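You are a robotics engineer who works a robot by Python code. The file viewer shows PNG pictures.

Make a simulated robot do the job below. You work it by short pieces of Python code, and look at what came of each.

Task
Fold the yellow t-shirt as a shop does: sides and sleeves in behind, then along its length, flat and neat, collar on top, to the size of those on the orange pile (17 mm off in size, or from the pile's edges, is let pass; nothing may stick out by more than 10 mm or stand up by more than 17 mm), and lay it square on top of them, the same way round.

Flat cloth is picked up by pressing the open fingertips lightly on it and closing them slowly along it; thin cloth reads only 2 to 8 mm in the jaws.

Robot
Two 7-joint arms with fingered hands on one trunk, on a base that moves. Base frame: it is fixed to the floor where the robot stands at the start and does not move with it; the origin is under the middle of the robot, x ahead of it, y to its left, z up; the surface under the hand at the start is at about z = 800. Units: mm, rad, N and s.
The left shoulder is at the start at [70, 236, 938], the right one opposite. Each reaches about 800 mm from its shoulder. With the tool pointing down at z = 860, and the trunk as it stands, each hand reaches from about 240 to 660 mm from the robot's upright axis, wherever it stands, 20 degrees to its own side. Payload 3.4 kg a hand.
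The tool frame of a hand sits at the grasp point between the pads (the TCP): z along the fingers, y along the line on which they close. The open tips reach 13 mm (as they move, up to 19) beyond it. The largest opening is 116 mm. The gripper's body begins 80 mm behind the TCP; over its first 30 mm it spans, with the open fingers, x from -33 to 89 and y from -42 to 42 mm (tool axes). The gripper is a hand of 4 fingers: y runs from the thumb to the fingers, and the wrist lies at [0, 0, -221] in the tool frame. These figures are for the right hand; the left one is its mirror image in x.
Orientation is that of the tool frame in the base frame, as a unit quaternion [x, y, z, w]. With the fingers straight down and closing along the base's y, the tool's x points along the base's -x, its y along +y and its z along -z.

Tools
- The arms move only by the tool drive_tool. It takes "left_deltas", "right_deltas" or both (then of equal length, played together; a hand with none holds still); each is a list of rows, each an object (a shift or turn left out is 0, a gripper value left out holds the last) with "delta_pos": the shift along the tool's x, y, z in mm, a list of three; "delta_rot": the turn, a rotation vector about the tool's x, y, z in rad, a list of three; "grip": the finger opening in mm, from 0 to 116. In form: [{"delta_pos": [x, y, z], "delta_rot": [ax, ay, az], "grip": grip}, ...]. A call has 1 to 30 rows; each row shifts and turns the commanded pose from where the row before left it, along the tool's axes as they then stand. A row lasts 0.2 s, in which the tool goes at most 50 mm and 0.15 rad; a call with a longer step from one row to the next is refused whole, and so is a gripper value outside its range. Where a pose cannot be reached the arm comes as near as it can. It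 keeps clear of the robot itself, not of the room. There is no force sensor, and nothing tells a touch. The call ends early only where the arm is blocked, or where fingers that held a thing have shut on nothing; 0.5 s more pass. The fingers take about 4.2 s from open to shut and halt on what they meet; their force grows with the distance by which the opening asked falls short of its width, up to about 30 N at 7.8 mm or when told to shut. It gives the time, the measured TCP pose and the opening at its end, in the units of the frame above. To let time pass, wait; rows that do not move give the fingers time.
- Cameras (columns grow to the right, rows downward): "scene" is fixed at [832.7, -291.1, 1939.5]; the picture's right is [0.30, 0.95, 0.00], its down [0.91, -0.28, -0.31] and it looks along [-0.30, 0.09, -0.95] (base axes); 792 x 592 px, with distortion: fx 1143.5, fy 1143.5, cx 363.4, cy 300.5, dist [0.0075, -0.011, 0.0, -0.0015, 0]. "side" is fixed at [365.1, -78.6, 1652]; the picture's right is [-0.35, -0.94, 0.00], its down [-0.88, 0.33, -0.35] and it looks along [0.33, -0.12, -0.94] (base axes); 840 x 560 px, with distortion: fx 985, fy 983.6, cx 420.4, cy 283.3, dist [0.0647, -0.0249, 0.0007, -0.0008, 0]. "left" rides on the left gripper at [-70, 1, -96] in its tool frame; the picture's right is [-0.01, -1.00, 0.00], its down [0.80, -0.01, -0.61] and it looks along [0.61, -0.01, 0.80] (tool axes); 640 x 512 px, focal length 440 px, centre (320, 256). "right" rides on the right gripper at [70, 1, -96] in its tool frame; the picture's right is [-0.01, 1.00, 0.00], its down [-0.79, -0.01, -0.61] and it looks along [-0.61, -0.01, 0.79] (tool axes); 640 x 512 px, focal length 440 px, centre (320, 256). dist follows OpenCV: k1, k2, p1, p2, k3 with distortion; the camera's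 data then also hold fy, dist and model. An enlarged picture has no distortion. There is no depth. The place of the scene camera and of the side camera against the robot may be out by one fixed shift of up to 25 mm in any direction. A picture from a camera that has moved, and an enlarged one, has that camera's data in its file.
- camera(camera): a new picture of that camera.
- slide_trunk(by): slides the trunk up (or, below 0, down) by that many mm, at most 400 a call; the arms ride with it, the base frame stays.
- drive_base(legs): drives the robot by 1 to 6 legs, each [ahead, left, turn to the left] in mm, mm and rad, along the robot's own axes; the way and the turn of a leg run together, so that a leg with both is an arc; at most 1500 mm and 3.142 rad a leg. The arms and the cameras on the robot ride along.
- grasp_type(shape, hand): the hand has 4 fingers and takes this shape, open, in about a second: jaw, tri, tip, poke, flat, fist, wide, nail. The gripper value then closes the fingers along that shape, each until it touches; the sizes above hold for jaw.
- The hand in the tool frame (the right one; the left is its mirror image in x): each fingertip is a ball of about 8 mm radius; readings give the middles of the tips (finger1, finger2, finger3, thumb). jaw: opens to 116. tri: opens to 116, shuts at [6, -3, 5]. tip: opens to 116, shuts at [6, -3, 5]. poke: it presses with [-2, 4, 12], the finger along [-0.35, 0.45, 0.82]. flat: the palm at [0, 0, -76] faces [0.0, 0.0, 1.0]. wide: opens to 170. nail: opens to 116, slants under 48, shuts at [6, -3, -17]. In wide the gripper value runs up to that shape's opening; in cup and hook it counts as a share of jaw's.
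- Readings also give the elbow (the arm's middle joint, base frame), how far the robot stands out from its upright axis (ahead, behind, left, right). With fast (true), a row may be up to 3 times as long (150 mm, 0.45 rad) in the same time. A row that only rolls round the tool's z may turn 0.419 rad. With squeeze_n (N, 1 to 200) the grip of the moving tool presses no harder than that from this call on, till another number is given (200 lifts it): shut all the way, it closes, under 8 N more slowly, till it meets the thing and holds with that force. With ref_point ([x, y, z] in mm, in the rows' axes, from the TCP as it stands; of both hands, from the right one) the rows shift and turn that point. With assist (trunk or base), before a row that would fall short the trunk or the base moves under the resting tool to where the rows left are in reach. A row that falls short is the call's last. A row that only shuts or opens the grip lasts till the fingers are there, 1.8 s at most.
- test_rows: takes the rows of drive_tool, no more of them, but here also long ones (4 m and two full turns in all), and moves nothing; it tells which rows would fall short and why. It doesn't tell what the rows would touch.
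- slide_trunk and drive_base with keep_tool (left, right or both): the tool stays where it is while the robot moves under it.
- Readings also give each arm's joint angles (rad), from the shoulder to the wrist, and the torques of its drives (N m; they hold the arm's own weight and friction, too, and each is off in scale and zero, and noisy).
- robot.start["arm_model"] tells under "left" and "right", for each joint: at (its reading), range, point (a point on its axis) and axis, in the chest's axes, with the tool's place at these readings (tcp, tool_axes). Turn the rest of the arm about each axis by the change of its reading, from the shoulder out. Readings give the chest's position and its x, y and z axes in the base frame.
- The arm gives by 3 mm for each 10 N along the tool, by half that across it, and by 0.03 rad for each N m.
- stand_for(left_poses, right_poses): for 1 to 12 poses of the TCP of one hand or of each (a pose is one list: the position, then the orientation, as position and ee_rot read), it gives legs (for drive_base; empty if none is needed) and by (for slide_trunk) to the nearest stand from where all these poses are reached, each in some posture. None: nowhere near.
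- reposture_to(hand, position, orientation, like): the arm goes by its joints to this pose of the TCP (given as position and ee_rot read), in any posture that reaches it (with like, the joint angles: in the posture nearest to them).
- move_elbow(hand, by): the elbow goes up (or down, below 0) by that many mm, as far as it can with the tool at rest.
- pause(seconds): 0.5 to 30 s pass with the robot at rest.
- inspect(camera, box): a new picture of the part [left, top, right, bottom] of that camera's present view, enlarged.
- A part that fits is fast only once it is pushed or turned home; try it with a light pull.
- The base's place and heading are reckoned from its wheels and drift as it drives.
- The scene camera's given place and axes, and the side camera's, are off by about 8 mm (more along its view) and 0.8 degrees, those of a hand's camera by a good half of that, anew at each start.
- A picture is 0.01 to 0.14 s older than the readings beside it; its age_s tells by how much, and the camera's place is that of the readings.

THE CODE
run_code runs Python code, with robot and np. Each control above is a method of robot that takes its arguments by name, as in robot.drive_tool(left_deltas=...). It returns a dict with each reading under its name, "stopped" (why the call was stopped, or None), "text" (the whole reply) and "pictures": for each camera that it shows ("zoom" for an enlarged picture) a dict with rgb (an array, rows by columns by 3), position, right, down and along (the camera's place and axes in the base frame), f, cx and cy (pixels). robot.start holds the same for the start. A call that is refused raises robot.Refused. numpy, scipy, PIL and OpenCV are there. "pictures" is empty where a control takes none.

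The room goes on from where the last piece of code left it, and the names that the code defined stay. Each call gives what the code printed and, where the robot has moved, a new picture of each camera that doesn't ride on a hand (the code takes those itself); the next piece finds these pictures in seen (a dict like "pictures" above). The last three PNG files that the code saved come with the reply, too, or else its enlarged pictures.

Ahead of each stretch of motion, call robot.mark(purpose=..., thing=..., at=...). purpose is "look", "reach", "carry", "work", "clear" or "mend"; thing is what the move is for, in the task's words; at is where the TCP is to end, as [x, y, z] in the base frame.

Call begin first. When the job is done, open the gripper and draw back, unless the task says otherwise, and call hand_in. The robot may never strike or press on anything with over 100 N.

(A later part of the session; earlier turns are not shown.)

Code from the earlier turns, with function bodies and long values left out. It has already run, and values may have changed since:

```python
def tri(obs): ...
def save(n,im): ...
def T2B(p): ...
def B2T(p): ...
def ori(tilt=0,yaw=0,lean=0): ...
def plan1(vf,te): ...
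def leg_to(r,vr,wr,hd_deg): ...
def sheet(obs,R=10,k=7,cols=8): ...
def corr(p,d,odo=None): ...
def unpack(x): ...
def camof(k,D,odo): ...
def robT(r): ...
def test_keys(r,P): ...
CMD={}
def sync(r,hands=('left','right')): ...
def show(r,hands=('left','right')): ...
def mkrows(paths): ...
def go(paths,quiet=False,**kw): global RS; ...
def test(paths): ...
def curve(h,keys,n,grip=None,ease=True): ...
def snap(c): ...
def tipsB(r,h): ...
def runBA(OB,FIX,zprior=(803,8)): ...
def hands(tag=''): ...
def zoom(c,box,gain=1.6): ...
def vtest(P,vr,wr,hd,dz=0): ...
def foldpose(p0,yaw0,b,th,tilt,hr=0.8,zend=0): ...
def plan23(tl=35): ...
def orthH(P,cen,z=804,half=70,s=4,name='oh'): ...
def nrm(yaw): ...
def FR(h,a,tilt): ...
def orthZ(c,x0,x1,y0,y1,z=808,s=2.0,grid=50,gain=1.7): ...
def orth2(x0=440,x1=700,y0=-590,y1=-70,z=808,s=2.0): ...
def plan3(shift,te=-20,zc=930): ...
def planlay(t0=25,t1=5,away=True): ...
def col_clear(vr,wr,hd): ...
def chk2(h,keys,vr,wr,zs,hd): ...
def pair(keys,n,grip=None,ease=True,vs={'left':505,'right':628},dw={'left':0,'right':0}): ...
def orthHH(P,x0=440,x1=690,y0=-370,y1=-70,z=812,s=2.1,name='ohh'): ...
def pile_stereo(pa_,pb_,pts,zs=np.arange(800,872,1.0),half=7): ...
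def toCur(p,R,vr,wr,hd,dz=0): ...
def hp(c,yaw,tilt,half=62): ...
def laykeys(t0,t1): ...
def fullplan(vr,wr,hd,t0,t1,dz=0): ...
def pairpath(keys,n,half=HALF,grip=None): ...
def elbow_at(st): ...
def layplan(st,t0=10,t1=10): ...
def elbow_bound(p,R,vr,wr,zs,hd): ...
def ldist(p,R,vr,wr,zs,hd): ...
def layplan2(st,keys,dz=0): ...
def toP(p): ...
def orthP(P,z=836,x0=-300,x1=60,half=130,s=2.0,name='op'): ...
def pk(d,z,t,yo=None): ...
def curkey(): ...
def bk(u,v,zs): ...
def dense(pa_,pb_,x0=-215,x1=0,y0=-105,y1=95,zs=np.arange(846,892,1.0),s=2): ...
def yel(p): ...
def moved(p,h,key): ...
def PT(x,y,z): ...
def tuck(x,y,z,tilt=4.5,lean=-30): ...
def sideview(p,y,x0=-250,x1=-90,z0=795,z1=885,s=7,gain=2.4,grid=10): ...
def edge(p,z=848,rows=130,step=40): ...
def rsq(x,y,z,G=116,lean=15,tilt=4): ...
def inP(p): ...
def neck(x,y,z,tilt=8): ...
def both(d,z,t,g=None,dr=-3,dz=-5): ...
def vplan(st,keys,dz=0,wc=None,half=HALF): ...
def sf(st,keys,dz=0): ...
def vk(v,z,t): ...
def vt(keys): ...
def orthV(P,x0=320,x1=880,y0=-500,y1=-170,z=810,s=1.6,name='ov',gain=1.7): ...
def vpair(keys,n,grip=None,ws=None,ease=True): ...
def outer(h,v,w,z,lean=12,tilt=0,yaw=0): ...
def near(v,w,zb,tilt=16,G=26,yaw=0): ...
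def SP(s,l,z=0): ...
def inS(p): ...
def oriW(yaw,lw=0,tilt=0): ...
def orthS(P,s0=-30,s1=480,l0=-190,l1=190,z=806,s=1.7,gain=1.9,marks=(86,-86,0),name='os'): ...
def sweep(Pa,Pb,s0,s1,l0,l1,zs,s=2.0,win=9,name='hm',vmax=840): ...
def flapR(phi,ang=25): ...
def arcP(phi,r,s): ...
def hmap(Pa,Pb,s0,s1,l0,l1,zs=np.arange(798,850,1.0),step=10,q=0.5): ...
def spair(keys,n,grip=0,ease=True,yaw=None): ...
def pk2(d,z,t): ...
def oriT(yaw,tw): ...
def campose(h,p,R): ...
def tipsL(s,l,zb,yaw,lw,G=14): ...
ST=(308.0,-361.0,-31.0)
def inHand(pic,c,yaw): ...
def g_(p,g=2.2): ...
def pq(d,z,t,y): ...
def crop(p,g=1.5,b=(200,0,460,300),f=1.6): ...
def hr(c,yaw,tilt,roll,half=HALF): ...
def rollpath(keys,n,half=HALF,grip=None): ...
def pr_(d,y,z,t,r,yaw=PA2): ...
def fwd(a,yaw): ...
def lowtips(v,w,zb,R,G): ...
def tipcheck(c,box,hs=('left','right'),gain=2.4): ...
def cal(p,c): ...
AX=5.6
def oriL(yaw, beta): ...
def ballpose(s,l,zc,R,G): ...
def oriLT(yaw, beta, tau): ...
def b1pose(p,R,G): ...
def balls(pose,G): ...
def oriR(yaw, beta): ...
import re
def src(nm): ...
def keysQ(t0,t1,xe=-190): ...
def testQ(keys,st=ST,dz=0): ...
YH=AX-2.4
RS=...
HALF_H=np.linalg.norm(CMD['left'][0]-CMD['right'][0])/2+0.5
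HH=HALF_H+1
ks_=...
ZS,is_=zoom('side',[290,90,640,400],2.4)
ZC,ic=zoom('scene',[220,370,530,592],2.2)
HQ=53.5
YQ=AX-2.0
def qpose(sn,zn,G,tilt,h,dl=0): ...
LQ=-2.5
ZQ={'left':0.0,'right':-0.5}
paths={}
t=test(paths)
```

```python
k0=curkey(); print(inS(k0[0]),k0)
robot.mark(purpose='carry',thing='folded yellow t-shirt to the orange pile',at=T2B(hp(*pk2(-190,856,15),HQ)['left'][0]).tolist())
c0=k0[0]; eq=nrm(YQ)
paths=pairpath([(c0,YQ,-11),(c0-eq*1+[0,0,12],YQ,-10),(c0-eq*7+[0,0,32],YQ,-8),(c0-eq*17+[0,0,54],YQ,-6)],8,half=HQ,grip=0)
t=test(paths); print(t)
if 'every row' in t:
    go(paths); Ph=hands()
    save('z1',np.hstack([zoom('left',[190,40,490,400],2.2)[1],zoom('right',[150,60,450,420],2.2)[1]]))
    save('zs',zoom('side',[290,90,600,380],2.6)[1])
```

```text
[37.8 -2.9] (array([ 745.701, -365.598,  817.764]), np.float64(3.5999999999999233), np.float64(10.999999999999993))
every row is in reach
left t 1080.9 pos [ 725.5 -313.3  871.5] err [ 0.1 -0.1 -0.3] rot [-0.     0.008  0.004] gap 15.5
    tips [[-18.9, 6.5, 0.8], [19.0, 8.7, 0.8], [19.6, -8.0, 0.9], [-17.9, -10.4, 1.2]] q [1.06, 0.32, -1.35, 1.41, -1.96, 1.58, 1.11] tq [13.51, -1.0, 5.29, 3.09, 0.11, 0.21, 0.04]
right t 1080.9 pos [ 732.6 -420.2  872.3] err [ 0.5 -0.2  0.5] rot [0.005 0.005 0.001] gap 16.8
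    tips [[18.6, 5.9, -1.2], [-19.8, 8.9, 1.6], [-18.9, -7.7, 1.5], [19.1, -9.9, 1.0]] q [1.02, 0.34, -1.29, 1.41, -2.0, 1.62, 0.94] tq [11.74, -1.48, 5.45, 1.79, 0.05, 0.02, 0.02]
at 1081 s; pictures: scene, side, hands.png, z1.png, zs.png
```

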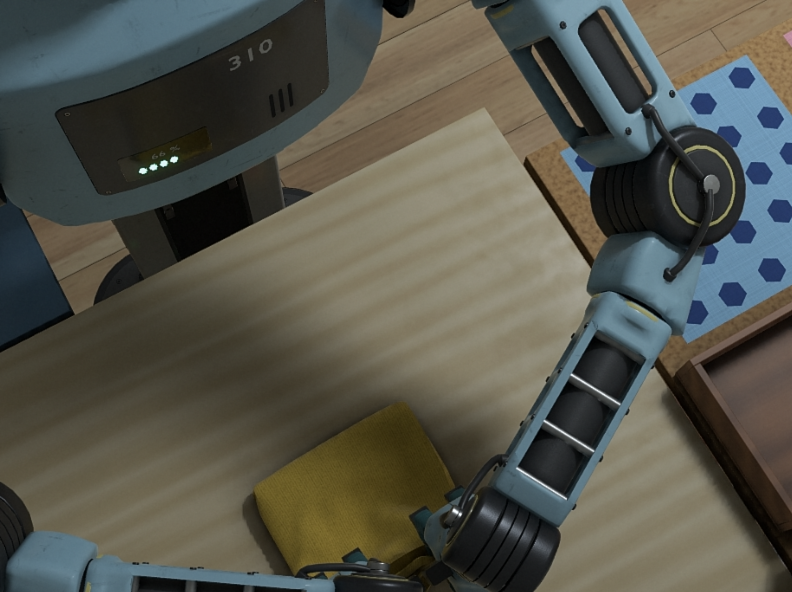

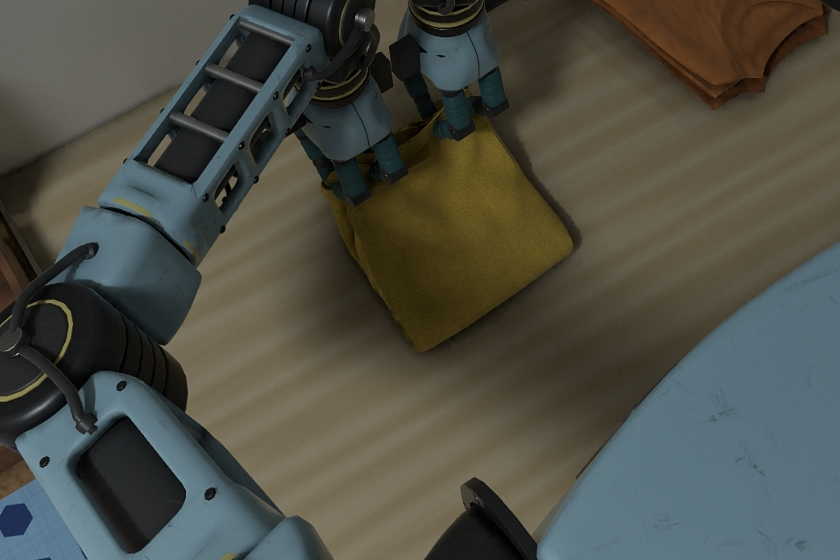

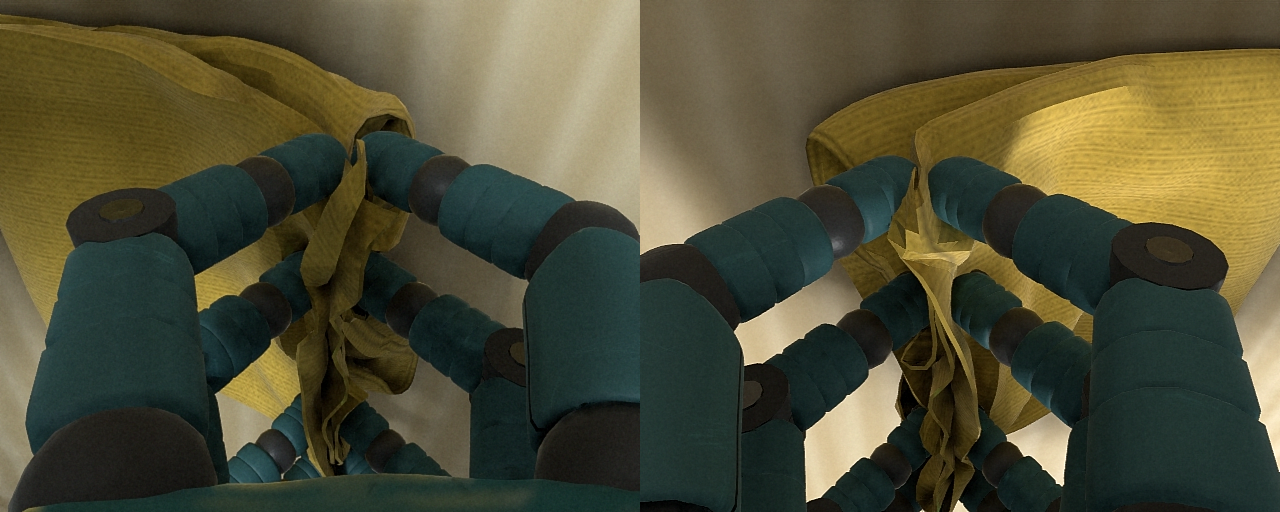

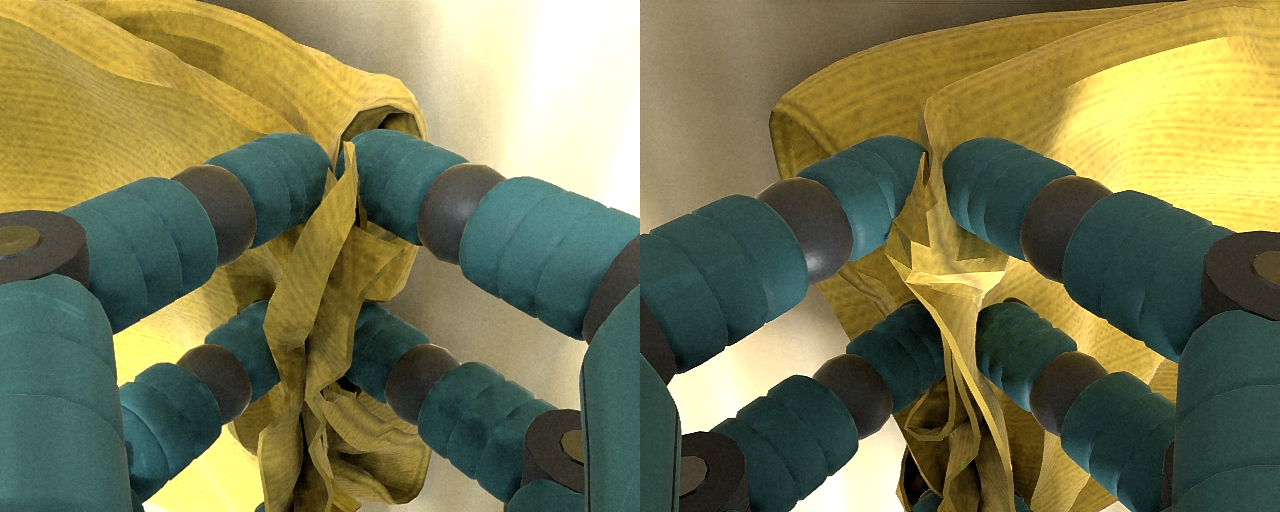

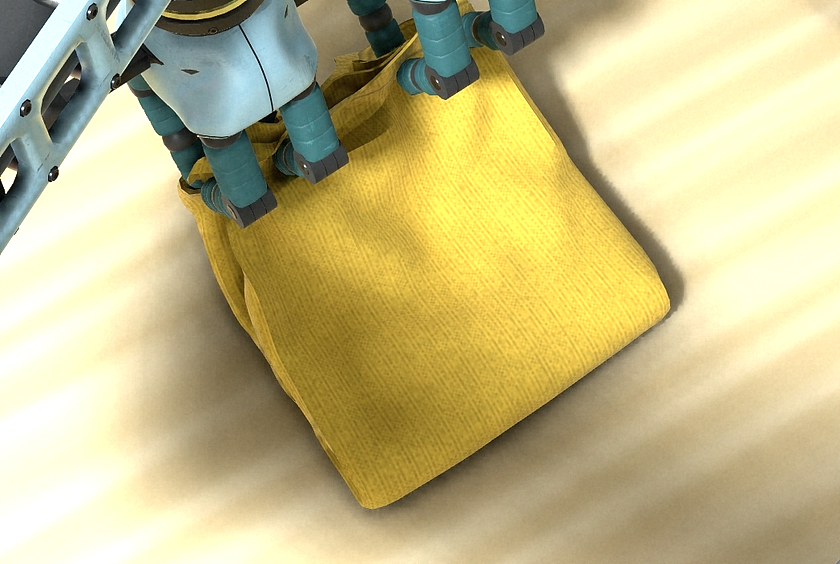

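```python
Za,ia=zoom('left',[270,260,450,480],2.6); Zb,ib=zoom('right',[130,80,330,330],2.6); Zc,ic=zoom('right',[220,290,380,490],3.0)
print(ia.shape,ib.shape)
save('z1',np.hstack([ia,ib])); save('z2',ic)
X,e=tri([(Ph['right'],168,140),(Ph['left'],416,360)]); print(inS(X),X[2].round(1),e)
for h in ('left','right'):
    print(h,[(inS(B2T(t)).tolist(),round(t[2],1)) for t in tipsB(RS,h)])
```

```text
(512, 640, 3) (512, 640, 3)
[ 16.3 -67. ] 816.4 [0.02949022868177479, 0.029490228681867417]
left [([58.7, 70.1], np.float64(871.4)), ([62.1, 32.3], np.float64(871.7)), ([45.5, 31.2], np.float64(869.7)), ([42.0, 68.6], np.float64(869.1))]
right [([62.5, -74.4], np.float64(874.0)), ([64.5, -35.9], np.float64(871.8)), ([48.0, -37.4], np.float64(870.1)), ([47.1, -75.4], np.float64(870.1))]
at 1081 s; pictures: z1.png, z2.png
```

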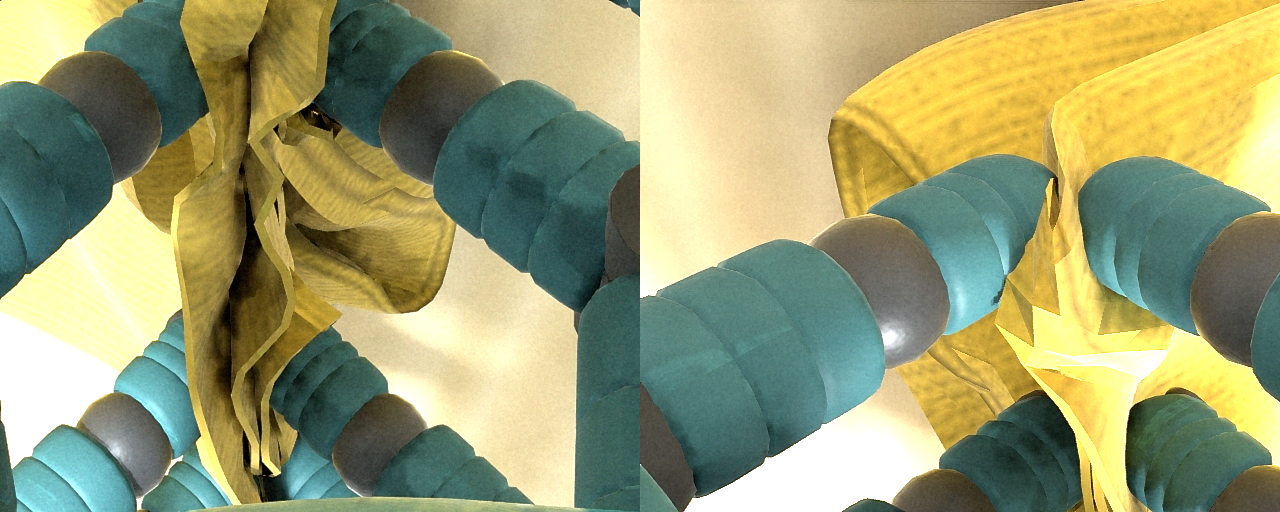

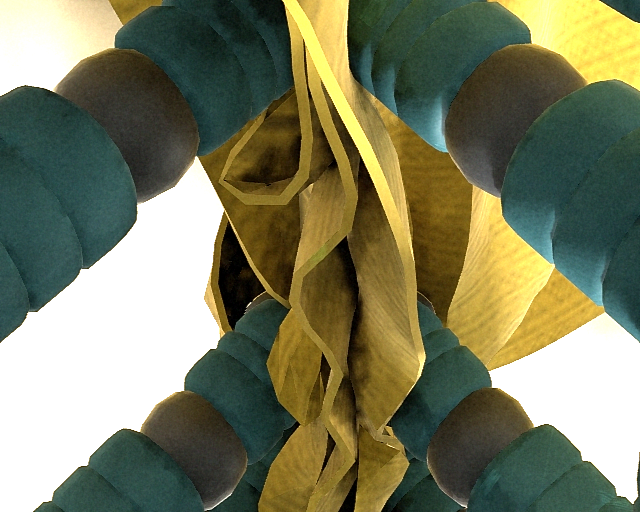

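```python
robot.mark(purpose='mend',thing='folded yellow t-shirt, grip the right shoulder together with the hem',at=T2B(qpose(50,816,47,-10,'right')[0]).tolist())
paths=pairpath([curkey(),(c0-eq*7+[0,0,32],YQ,-8),(c0-eq*1.5+[0,0,15],YQ,-9),(c0+[0,0,7],YQ,-9)],7,half=HQ,grip=0)
pr=[qpose(50,z,gg,tl,'right')+(g,) for g,gg,z,tl in ((14,10,821.5,-6),(20,17,821.5,-3),(26,23,822,-1),(32,29,822,0),(38,35,822,1),(44,41,822,1),(50,47,822,1),(52,52,822,0),(52,52,822.1,0))]
t=test({'left':paths['left']+[paths['left'][-1]]*len(pr),'right':paths['right']+pr}); print(t)
if 'every row' in t:
    go({'left':paths['left']+[paths['left'][-1]]*len(pr),'right':paths['right']+pr}); Ph=hands()
    orthS([Ph['left'],Ph['right']],s0=-40,s1=140,l0=-110,l1=110,z=804,s=3.0,gain=2.2,name='os2')
    save('z1',zoom('right',[120,60,520,420],2.2)[1])
```

```text
every row is in reach
Traceback (most recent call last):
  File "code437", line 6, in <module>
    go({'left':paths['left']+[paths['left'][-1]]*len(pr),'right':paths['right']+pr}); Ph=hands()
    ~~^^^^^^^^^^^^^^^^^^^^^^^^^^^^^^^^^^^^^^^^^^^^^^^^^^^^^^^^^^^^^^^^^^^^^^^^^^^^^^
  File "code18", line 21, in go
    RS=robot.drive_tool(**mkrows(part),**kw)
Refused: row 1 steps farther than a row can; nothing moved
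at 1081 s; pictures: scene, side
```

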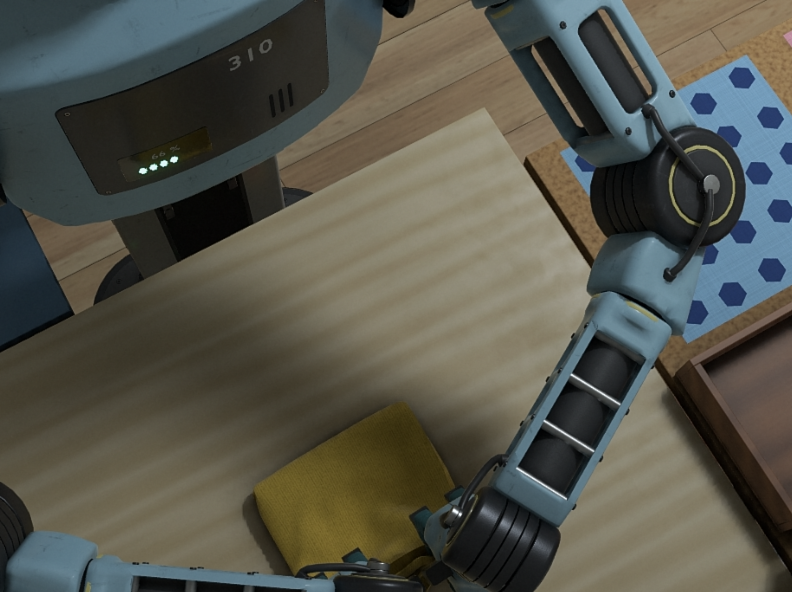

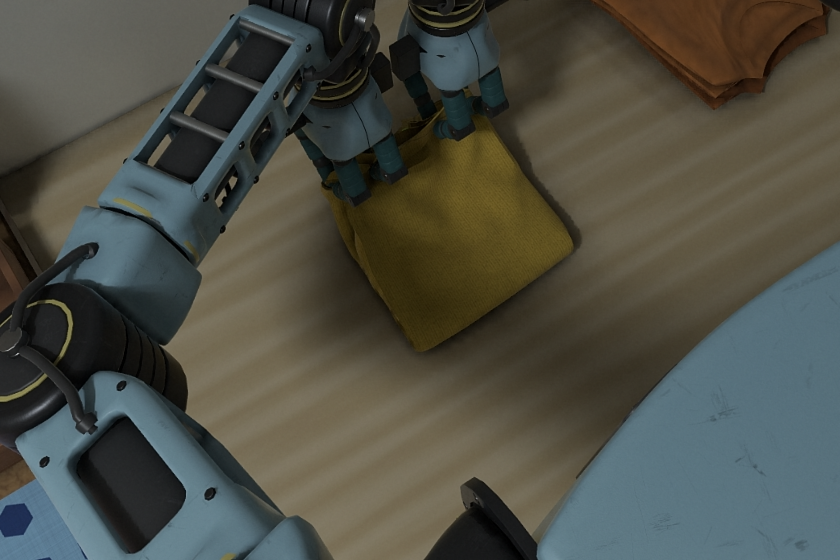

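```python
def curkey():
    c=(CMD['left'][0]+CMD['right'][0])/2; d=CMD['left'][0]-CMD['right'][0]; z=CMD['left'][1][:,2]
    y=np.degrees(np.arctan2(d[1],d[0]))-90
    return (c,y,np.degrees(np.arctan2(z@nrm(y),-z[2])))
print(curkey())
paths=pairpath([curkey(),(c0-eq*7+[0,0,32],YQ,-8),(c0-eq*1.5+[0,0,15],YQ,-9),(c0+[0,0,7],YQ,-9)],7,half=HQ,grip=0)
go({'left':paths['left']+[paths['left'][-1]]*len(pr),'right':paths['right']+pr}); Ph=hands()
orthS([Ph['left'],Ph['right']],s0=-40,s1=140,l0=-110,l1=110,z=804,s=3.0,gain=2.2,name='os2')
save('z1',zoom('right',[120,60,520,420],2.2)[1])
```

```text
(array([ 728.735, -366.666,  871.764]), np.float64(3.5999999999999233), np.float64(-6.000000000000001))
left t 1084.4 pos [ 743.3 -312.2  825. ] err [0.9 0.  0.2] rot [ 0.001 -0.001  0.004] gap 15.5
    tips [[-18.9, 6.5, 0.8], [18.2, 9.1, 1.7], [19.6, -8.0, 0.9], [-17.9, -10.4, 1.2]] q [1.02, 0.22, -1.37, 1.14, -1.96, 1.5, 0.96] tq [13.69, -0.95, 4.69, 2.73, 0.15, 0.2, 0.0]
right t 1084.4 pos [ 770.8 -417.5  827.3] err [-0.   0.1  0.2] rot [0.    0.006 0.002] gap 51.4
    tips [[19.6, 34.0, 4.8], [-18.8, 34.1, 5.1], [-18.6, -34.7, 4.8], [18.9, -33.9, 5.3]] q [1.0, 0.27, -1.34, 1.23, -2.1, 1.44, 0.86] tq [12.04, -1.85, 5.16, 1.92, -0.1, -0.07, 0.04]
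at 1084 s; pictures: scene, side, hands.png, os2.png, z1.png
```

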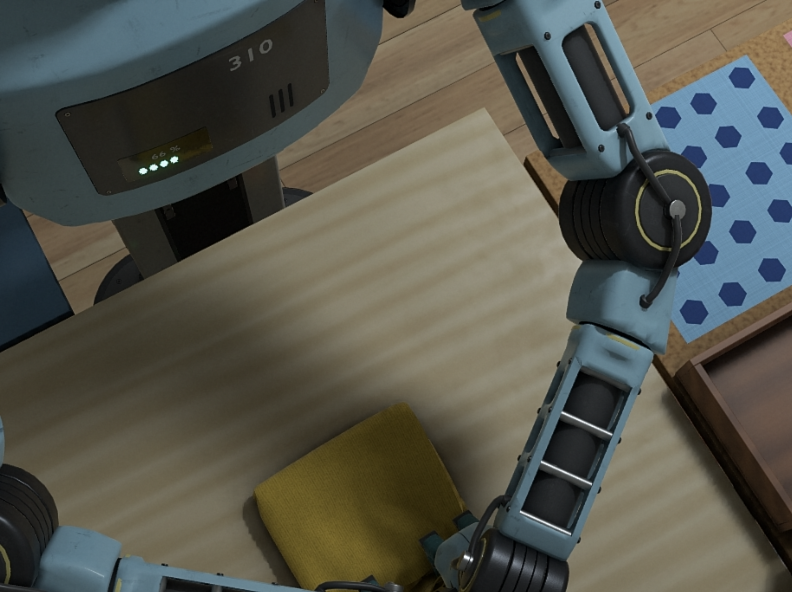

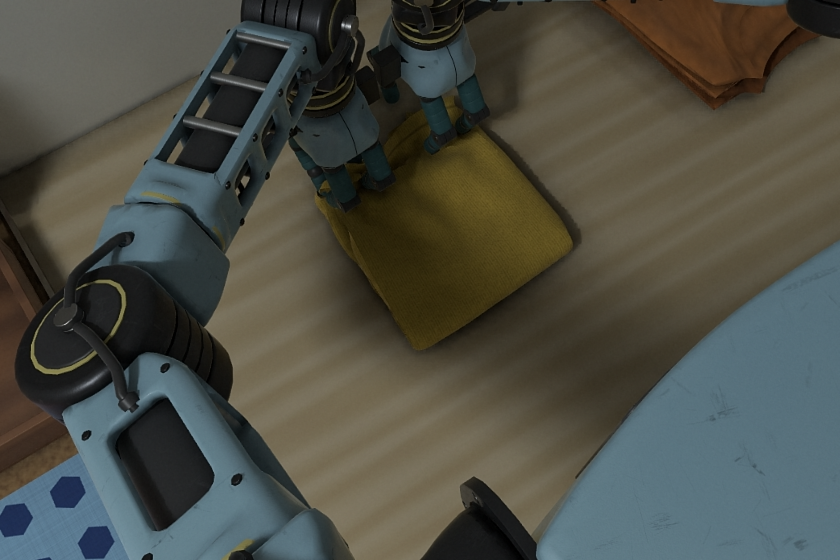

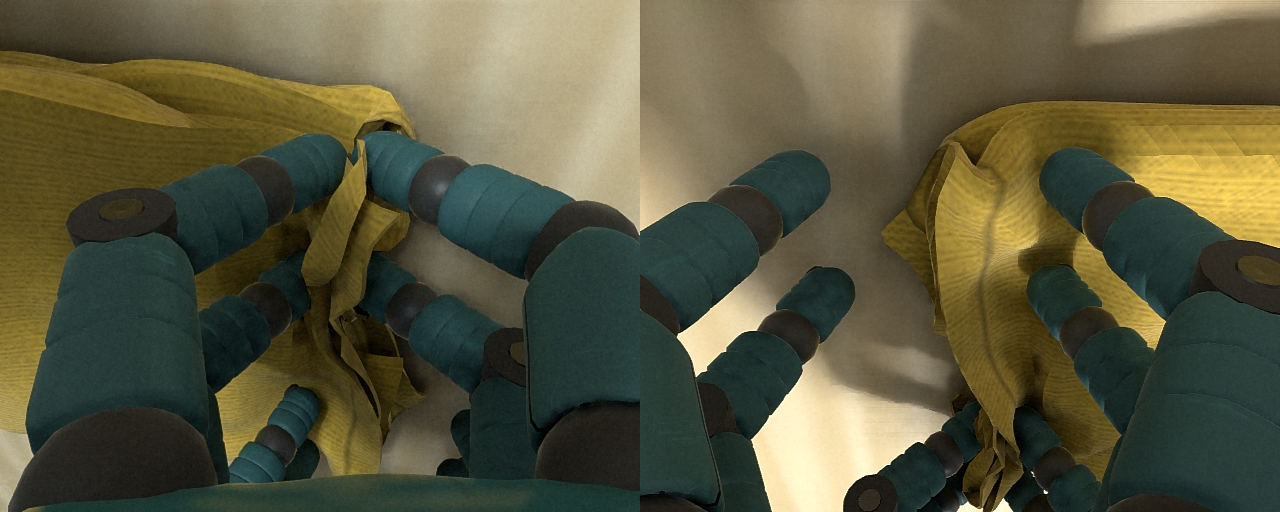

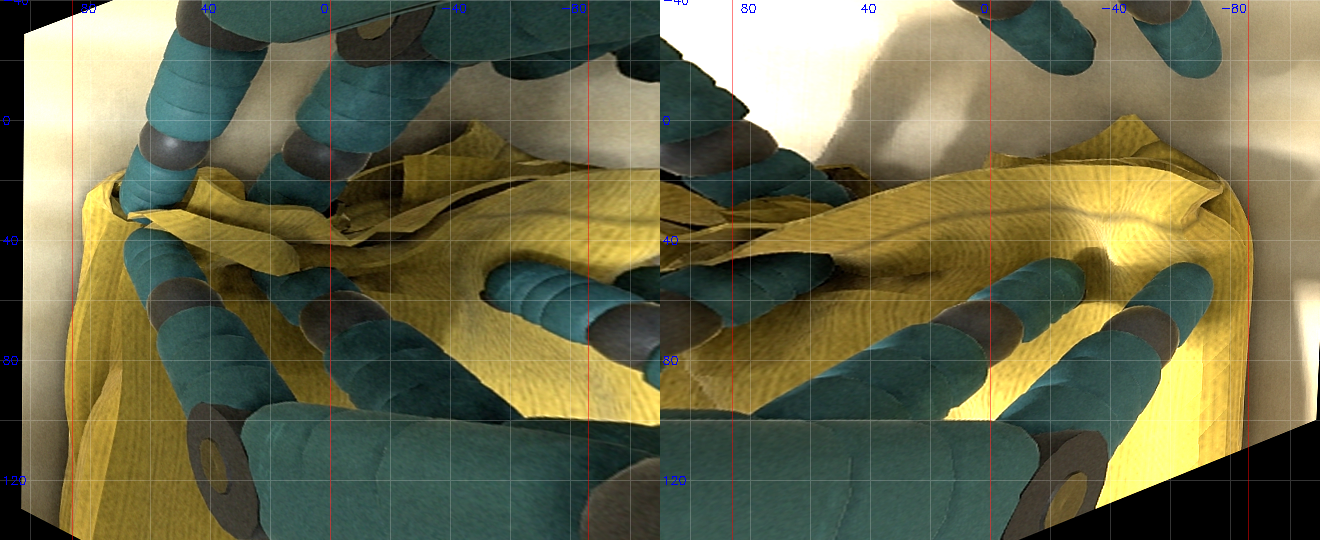

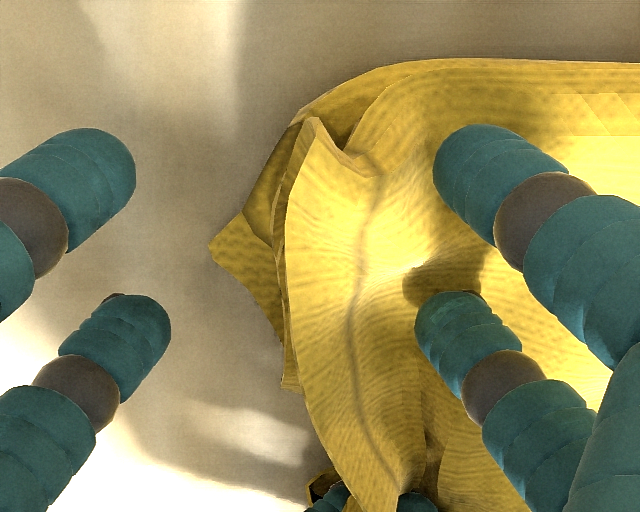

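```python
pr=[qpose(s,z,gg,tl,'right')+(50,) for s,z,gg,tl in ((51,822,51,-3),(52.5,820.5,50,-6),(53,818.5,50,-8),(53,817,50,-8.2),(53,816.5,50,-8.2),(53,816.4,50,-8.2))]
for g,gg in ((44.5,45),(39,39.5),(33.5,34),(28,28.5),(22.5,23),(17,17.5),(0,12),(0,8.5),(0,7),(0,7.1),(0,7)):
    zn=816.4-0.05*(50-gg); tl=-min(15,np.degrees(np.arcsin((zn-807.2)/(gg+16))))
    pr.append(qpose(53,zn+(0.8 if gg<13 else 0),gg,tl,'right')+(g,))
pL,RLq=CMD['left']
pl=[(pL-eq*d+[0,0,z],RLq,0) for d,z in ((0.2,2),(0.6,5),(1.2,9),(2,12),(2.5,14),(2.6,14.5))]
t=test({'left':pl+[pl[-1]]*(len(pr)-6),'right':pr}); print(t)
if 'every row' in t:
    go({'left':pl,'right':pr[:6]}); Pa=hands('a')
    if not RS['stopped']:
        go({'right':pr[6:11]}); Rm=zoom('right',[120,60,520,420],2.2)[1]
        save('z1',Rm)
```

```text
every row is in reach
left t 1085.9 pos [ 740.2 -312.5  839.3] err [ 0.5 -0.1  0. ] rot [ 0.001 -0.001  0.004] gap 15.5
    tips [[-18.9, 6.5, 0.8], [18.2, 9.1, 1.7], [19.6, -8.0, 0.9], [-17.9, -10.4, 1.2]] q [1.04, 0.24, -1.37, 1.2, -1.95, 1.53, 0.99] tq [13.84, -2.04, 4.81, 2.8, 0.11, 0.19, -0.01]
right t 1085.9 pos [ 767.7 -417.7  818.7] err [0.6 0.2 2.1] rot [ 0.003 -0.003  0.002] gap 49.8
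    tips [[19.3, 33.5, 4.6], [-19.0, 33.4, 5.4], [-18.6, -32.4, 4.2], [18.2, -33.0, 4.3]] q [1.02, 0.18, -1.32, 1.01, -2.01, 1.5, 0.74] tq [10.21, -1.03, 3.67, 1.93, -0.01, 0.02, 0.11]
right t 1088.3 pos [ 754.6 -419.   817.7] err [ 0.6 -0.2  1.7] rot [-0.001  0.005  0.004] gap 16.3
    tips [[18.5, 10.4, 1.7], [-19.5, 10.6, 2.3], [-19.3, -11.2, 1.6], [18.2, -13.4, 2.8]] q [1.01, 0.16, -1.32, 0.99, -1.97, 1.54, 0.72] tq [10.91, -2.05, 3.9, 1.54, 0.05, 0.14, 0.08]
at 1089 s; pictures: scene, side, handsa.png, z1.png
```

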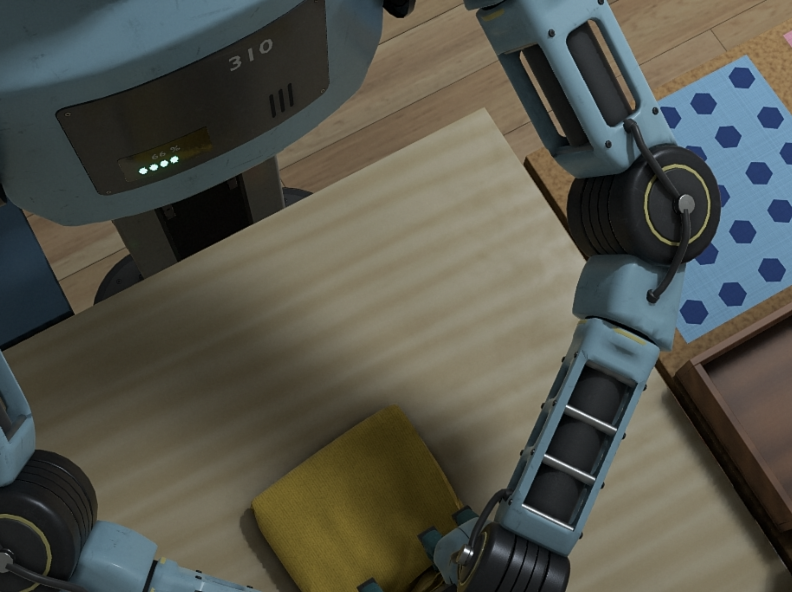

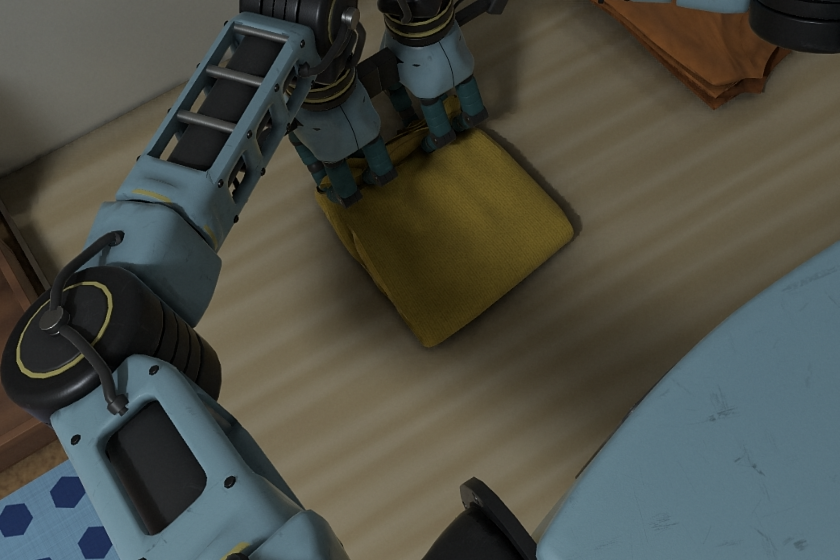

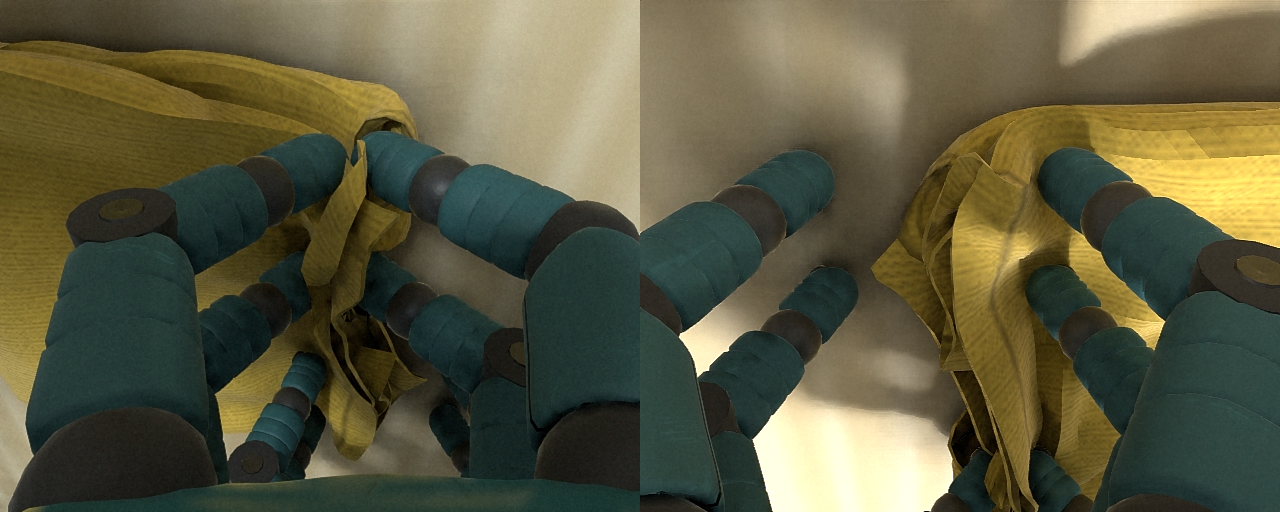

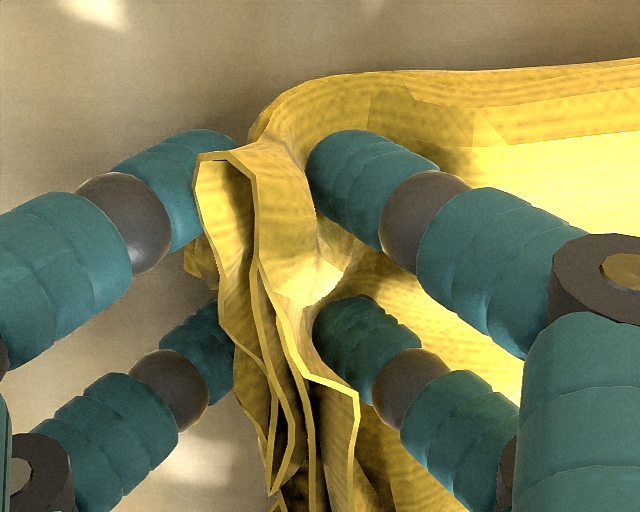

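```python
pR,RRq=CMD['right']
pr=[(pR-eq*d+[0,0,z],RRq,0) for d,z in ((1,0.2),(2,0.5),(2.8,1),(3,1.5),(3.1,1.6),(3,1.7))]
go({'right':pr}); Pa=hands('a')
print(inS(CMD['left'][0]),inS(CMD['right'][0]),CMD['left'][0][2],CMD['right'][0][2])
tgt=hp(c0-eq*17+[0,0,54],YQ,-6,HQ)
dR=(CMD['right'][0]-hp(c0,YQ,0,HQ)['right'][0])@eq; print('right pinch ahead of left by',dR)
paths={'left':curve('left',[(tgt['left'][0],tgt['left'][1])],8,0),
       'right':curve('right',[(CMD['right'][0]-eq*2+[0,0,14],ori(-12,YQ)),(tgt['right'][0],tgt['right'][1])],8,0)}
t=test(paths); print(t)
if 'every row' in t:
    go(paths); Ph=hands()
    save('z1',np.hstack([zoom('left',[190,40,490,480],2.2)[1],zoom('right',[150,60,450,500],2.2)[1]]))
```

```text
right t 1090.3 pos [ 751.5 -419.   819.2] err [ 0.6 -0.   1.5] rot [-0.001  0.005  0.004] gap 12.3
    tips [[19.0, 8.1, 0.9], [-19.3, 9.0, 1.7], [-19.1, -8.4, 1.2], [17.8, -9.5, 2.4]] q [1.01, 0.18, -1.32, 1.01, -1.97, 1.55, 0.74] tq [11.52, -0.94, 4.06, 2.07, 0.02, 0.12, 0.12]
[38.5 50.6] [ 37.8 -56.6] 839.263832470408 817.72266662767
right pinch ahead of left by 1.8663800367349532
every row is in reach
left t 1092.3 pos [ 725.6 -313.8  871.6] err [ 0.2 -0.5 -0.2] rot [-0.005 -0.001  0.001] gap 15.5
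    tips [[-18.9, 6.5, 0.8], [18.2, 9.1, 1.7], [18.6, -7.9, 2.4], [-17.9, -10.4, 1.2]] q [1.06, 0.33, -1.36, 1.42, -1.96, 1.57, 1.11] tq [12.97, -0.93, 5.18, 2.74, 0.08, 0.12, -0.06]
right t 1092.3 pos [ 731.9 -420.7  872.4] err [-0.2 -0.6  0.6] rot [0.004 0.004 0.004] gap 12.2
    tips [[19.0, 8.1, 0.9], [-19.3, 9.0, 1.7], [-19.1, -8.4, 1.2], [17.8, -9.5, 2.4]] q [1.01, 0.34, -1.27, 1.42, -2.02, 1.63, 0.93] tq [11.08, -0.6, 5.77, 2.12, 0.05, 0.08, 0.07]
at 1093 s; pictures: scene, side, handsa.png, hands.png, z1.png
```

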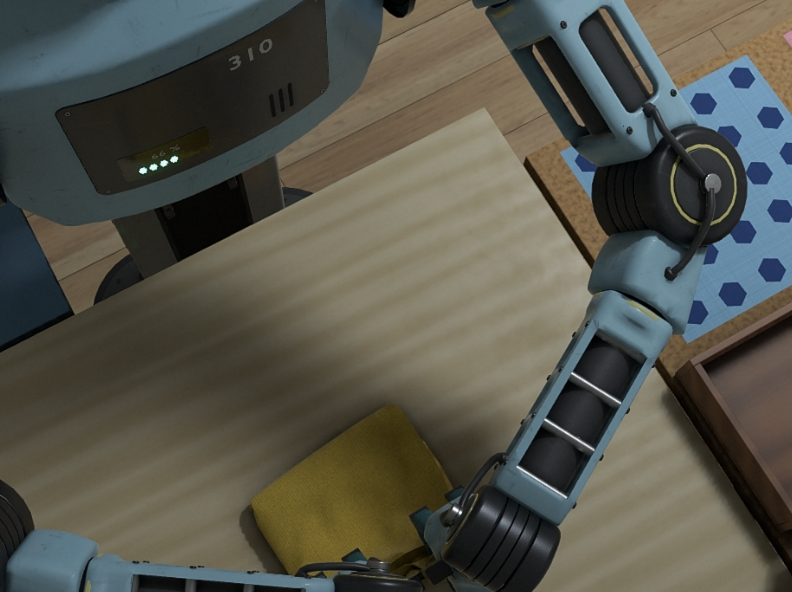

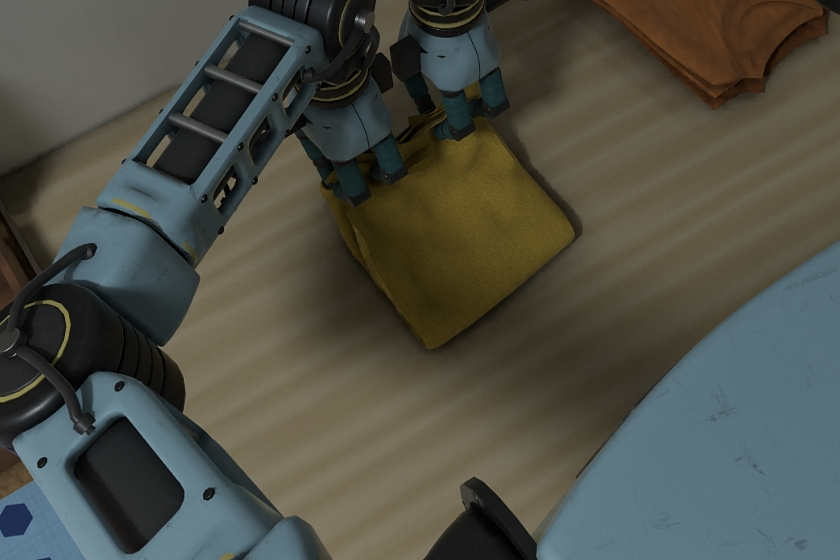

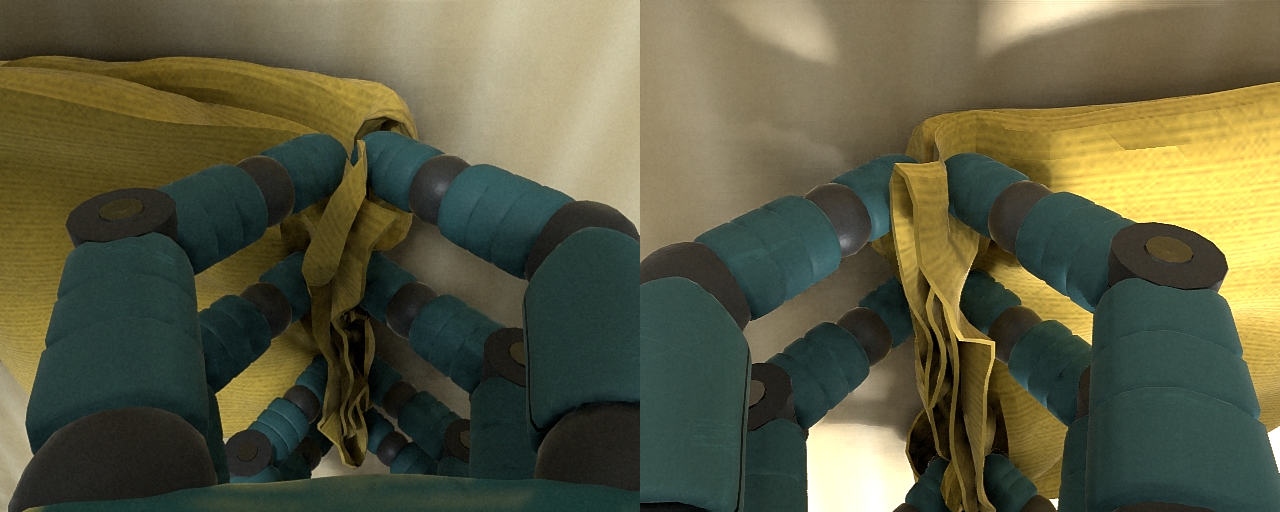

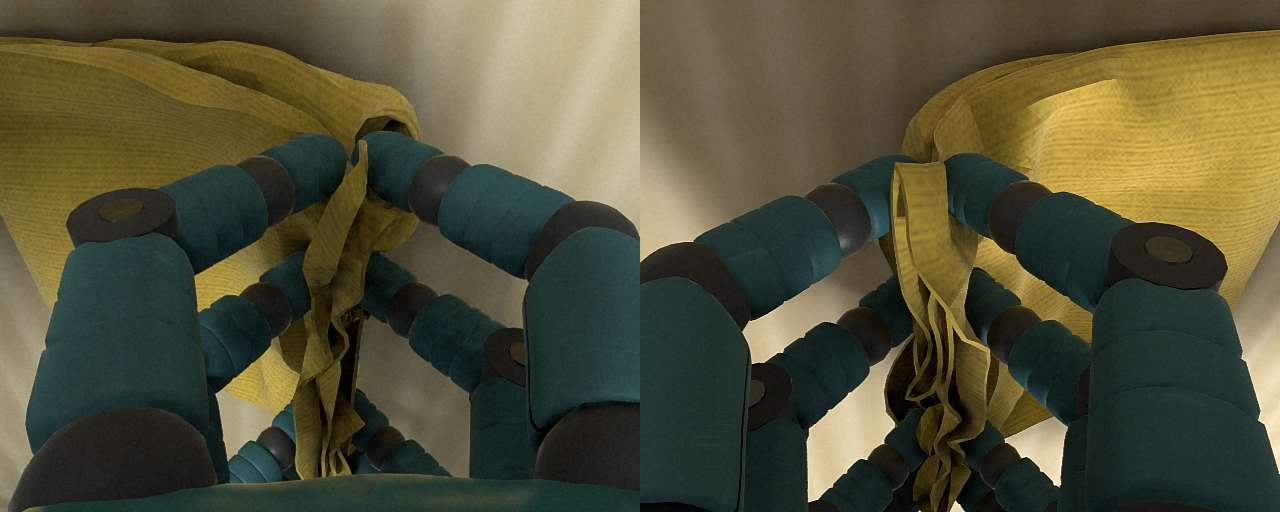

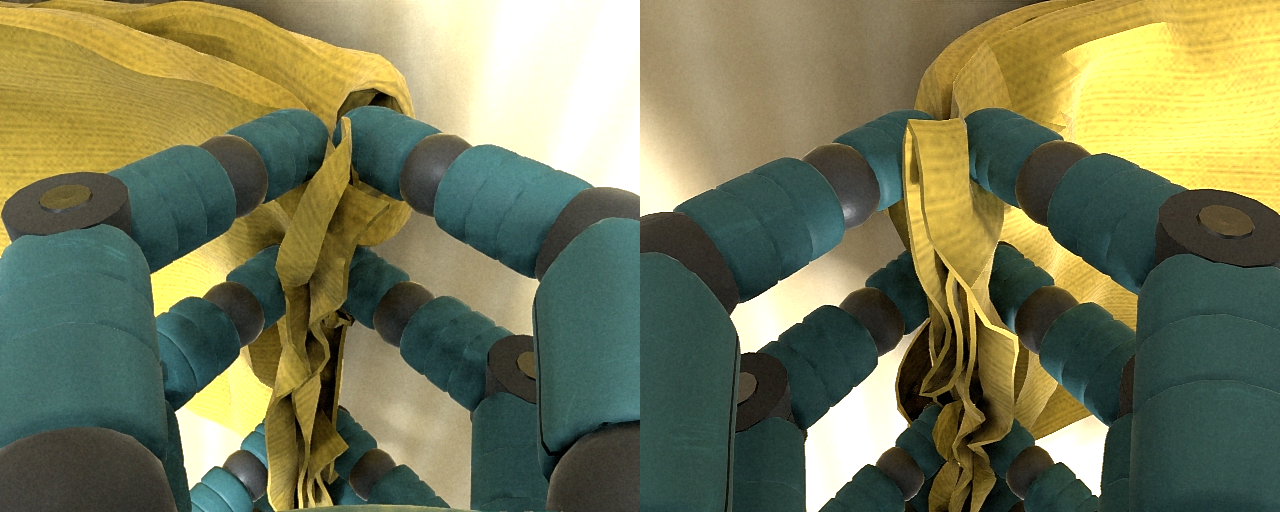

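```python
ZS,is_=zoom('side',[290,90,640,400],2.4); ZC,ic=zoom('scene',[220,370,530,592],2.2)
orthS([ZS,ZC],s0=-20,s1=250,s=2.5,l0=-125,l1=125,z=815,gain=2.3)
def keysQ(t0,t1,xe=-170):
    off=-8-0.7*t0
    return [pk2(-230,1065,t0*0.5),pk2(off-10,1050,t0),pk2(off,1012,t0),pk2(-90,975,(2*t0+t1)/3),pk2(-145,920,(t0+2*t1)/3),pk2(xe,865,t1),pk2(xe-65,858,t1*0.5)]
def testQ(keys,st=ST,dz=0):
    P={h:[toCur(*hp(*k,HQ)[h],*st,dz) for k in keys] for h in ('left','right')}
    pre=hp(SP(150,0,965),YQ,-2,HQ); pre2=hp(SP(195,0,1050),YQ+3,3,HQ)
    t=test({h:[p+(0,) for p in [pre[h],pre2[h]]+P[h]] for h in P})
    if 'every row' in t: return 'OK'
    return ' | '.join(re.sub(r'; (no clear|another|the last|it does|with assist).*','',l).replace(' hand would fall short','') for l in t.split('\n'))
for hd in (-31,-35,-38,-42,-45):
    vmax=300+col_clear(300,-370,hd)[0]-26
    for t0,t1 in ((20,10),(28,15),(35,20)):
        print(hd,vmax,t0,t1,testQ(keysQ(t0,t1),(vmax,-370,hd))[:230])
```

```text
-31 313 20 10 OK
-31 313 28 15 OK
-31 313 35 20 left: row 9 (row 9: the arm would meet the robot's body; short by 22.0 mm and 0.052 rad
-35 304 20 10 OK
-35 304 28 15 OK
-35 304 35 20 OK
-38 296 20 10 OK
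-38 296 28 15 OK
-38 296 35 20 OK
-42 286 20 10 right: row 4, 5, 6 (row 4: the arm is stretched; short by 30.0 mm and 0.017 rad
-42 286 28 15 OK
-42 286 35 20 OK
-45 279 20 10 right: row 4, 5, 6 (row 4: the arm is stretched; short by 59.0 mm and 0.035 rad
-45 279 28 15 right: row 4, 5 (row 4: the arm is stretched; short by 19.0 mm and 0.017 rad
-45 279 35 20 OK
at 1093 s; pictures: scene, side, os.png
```

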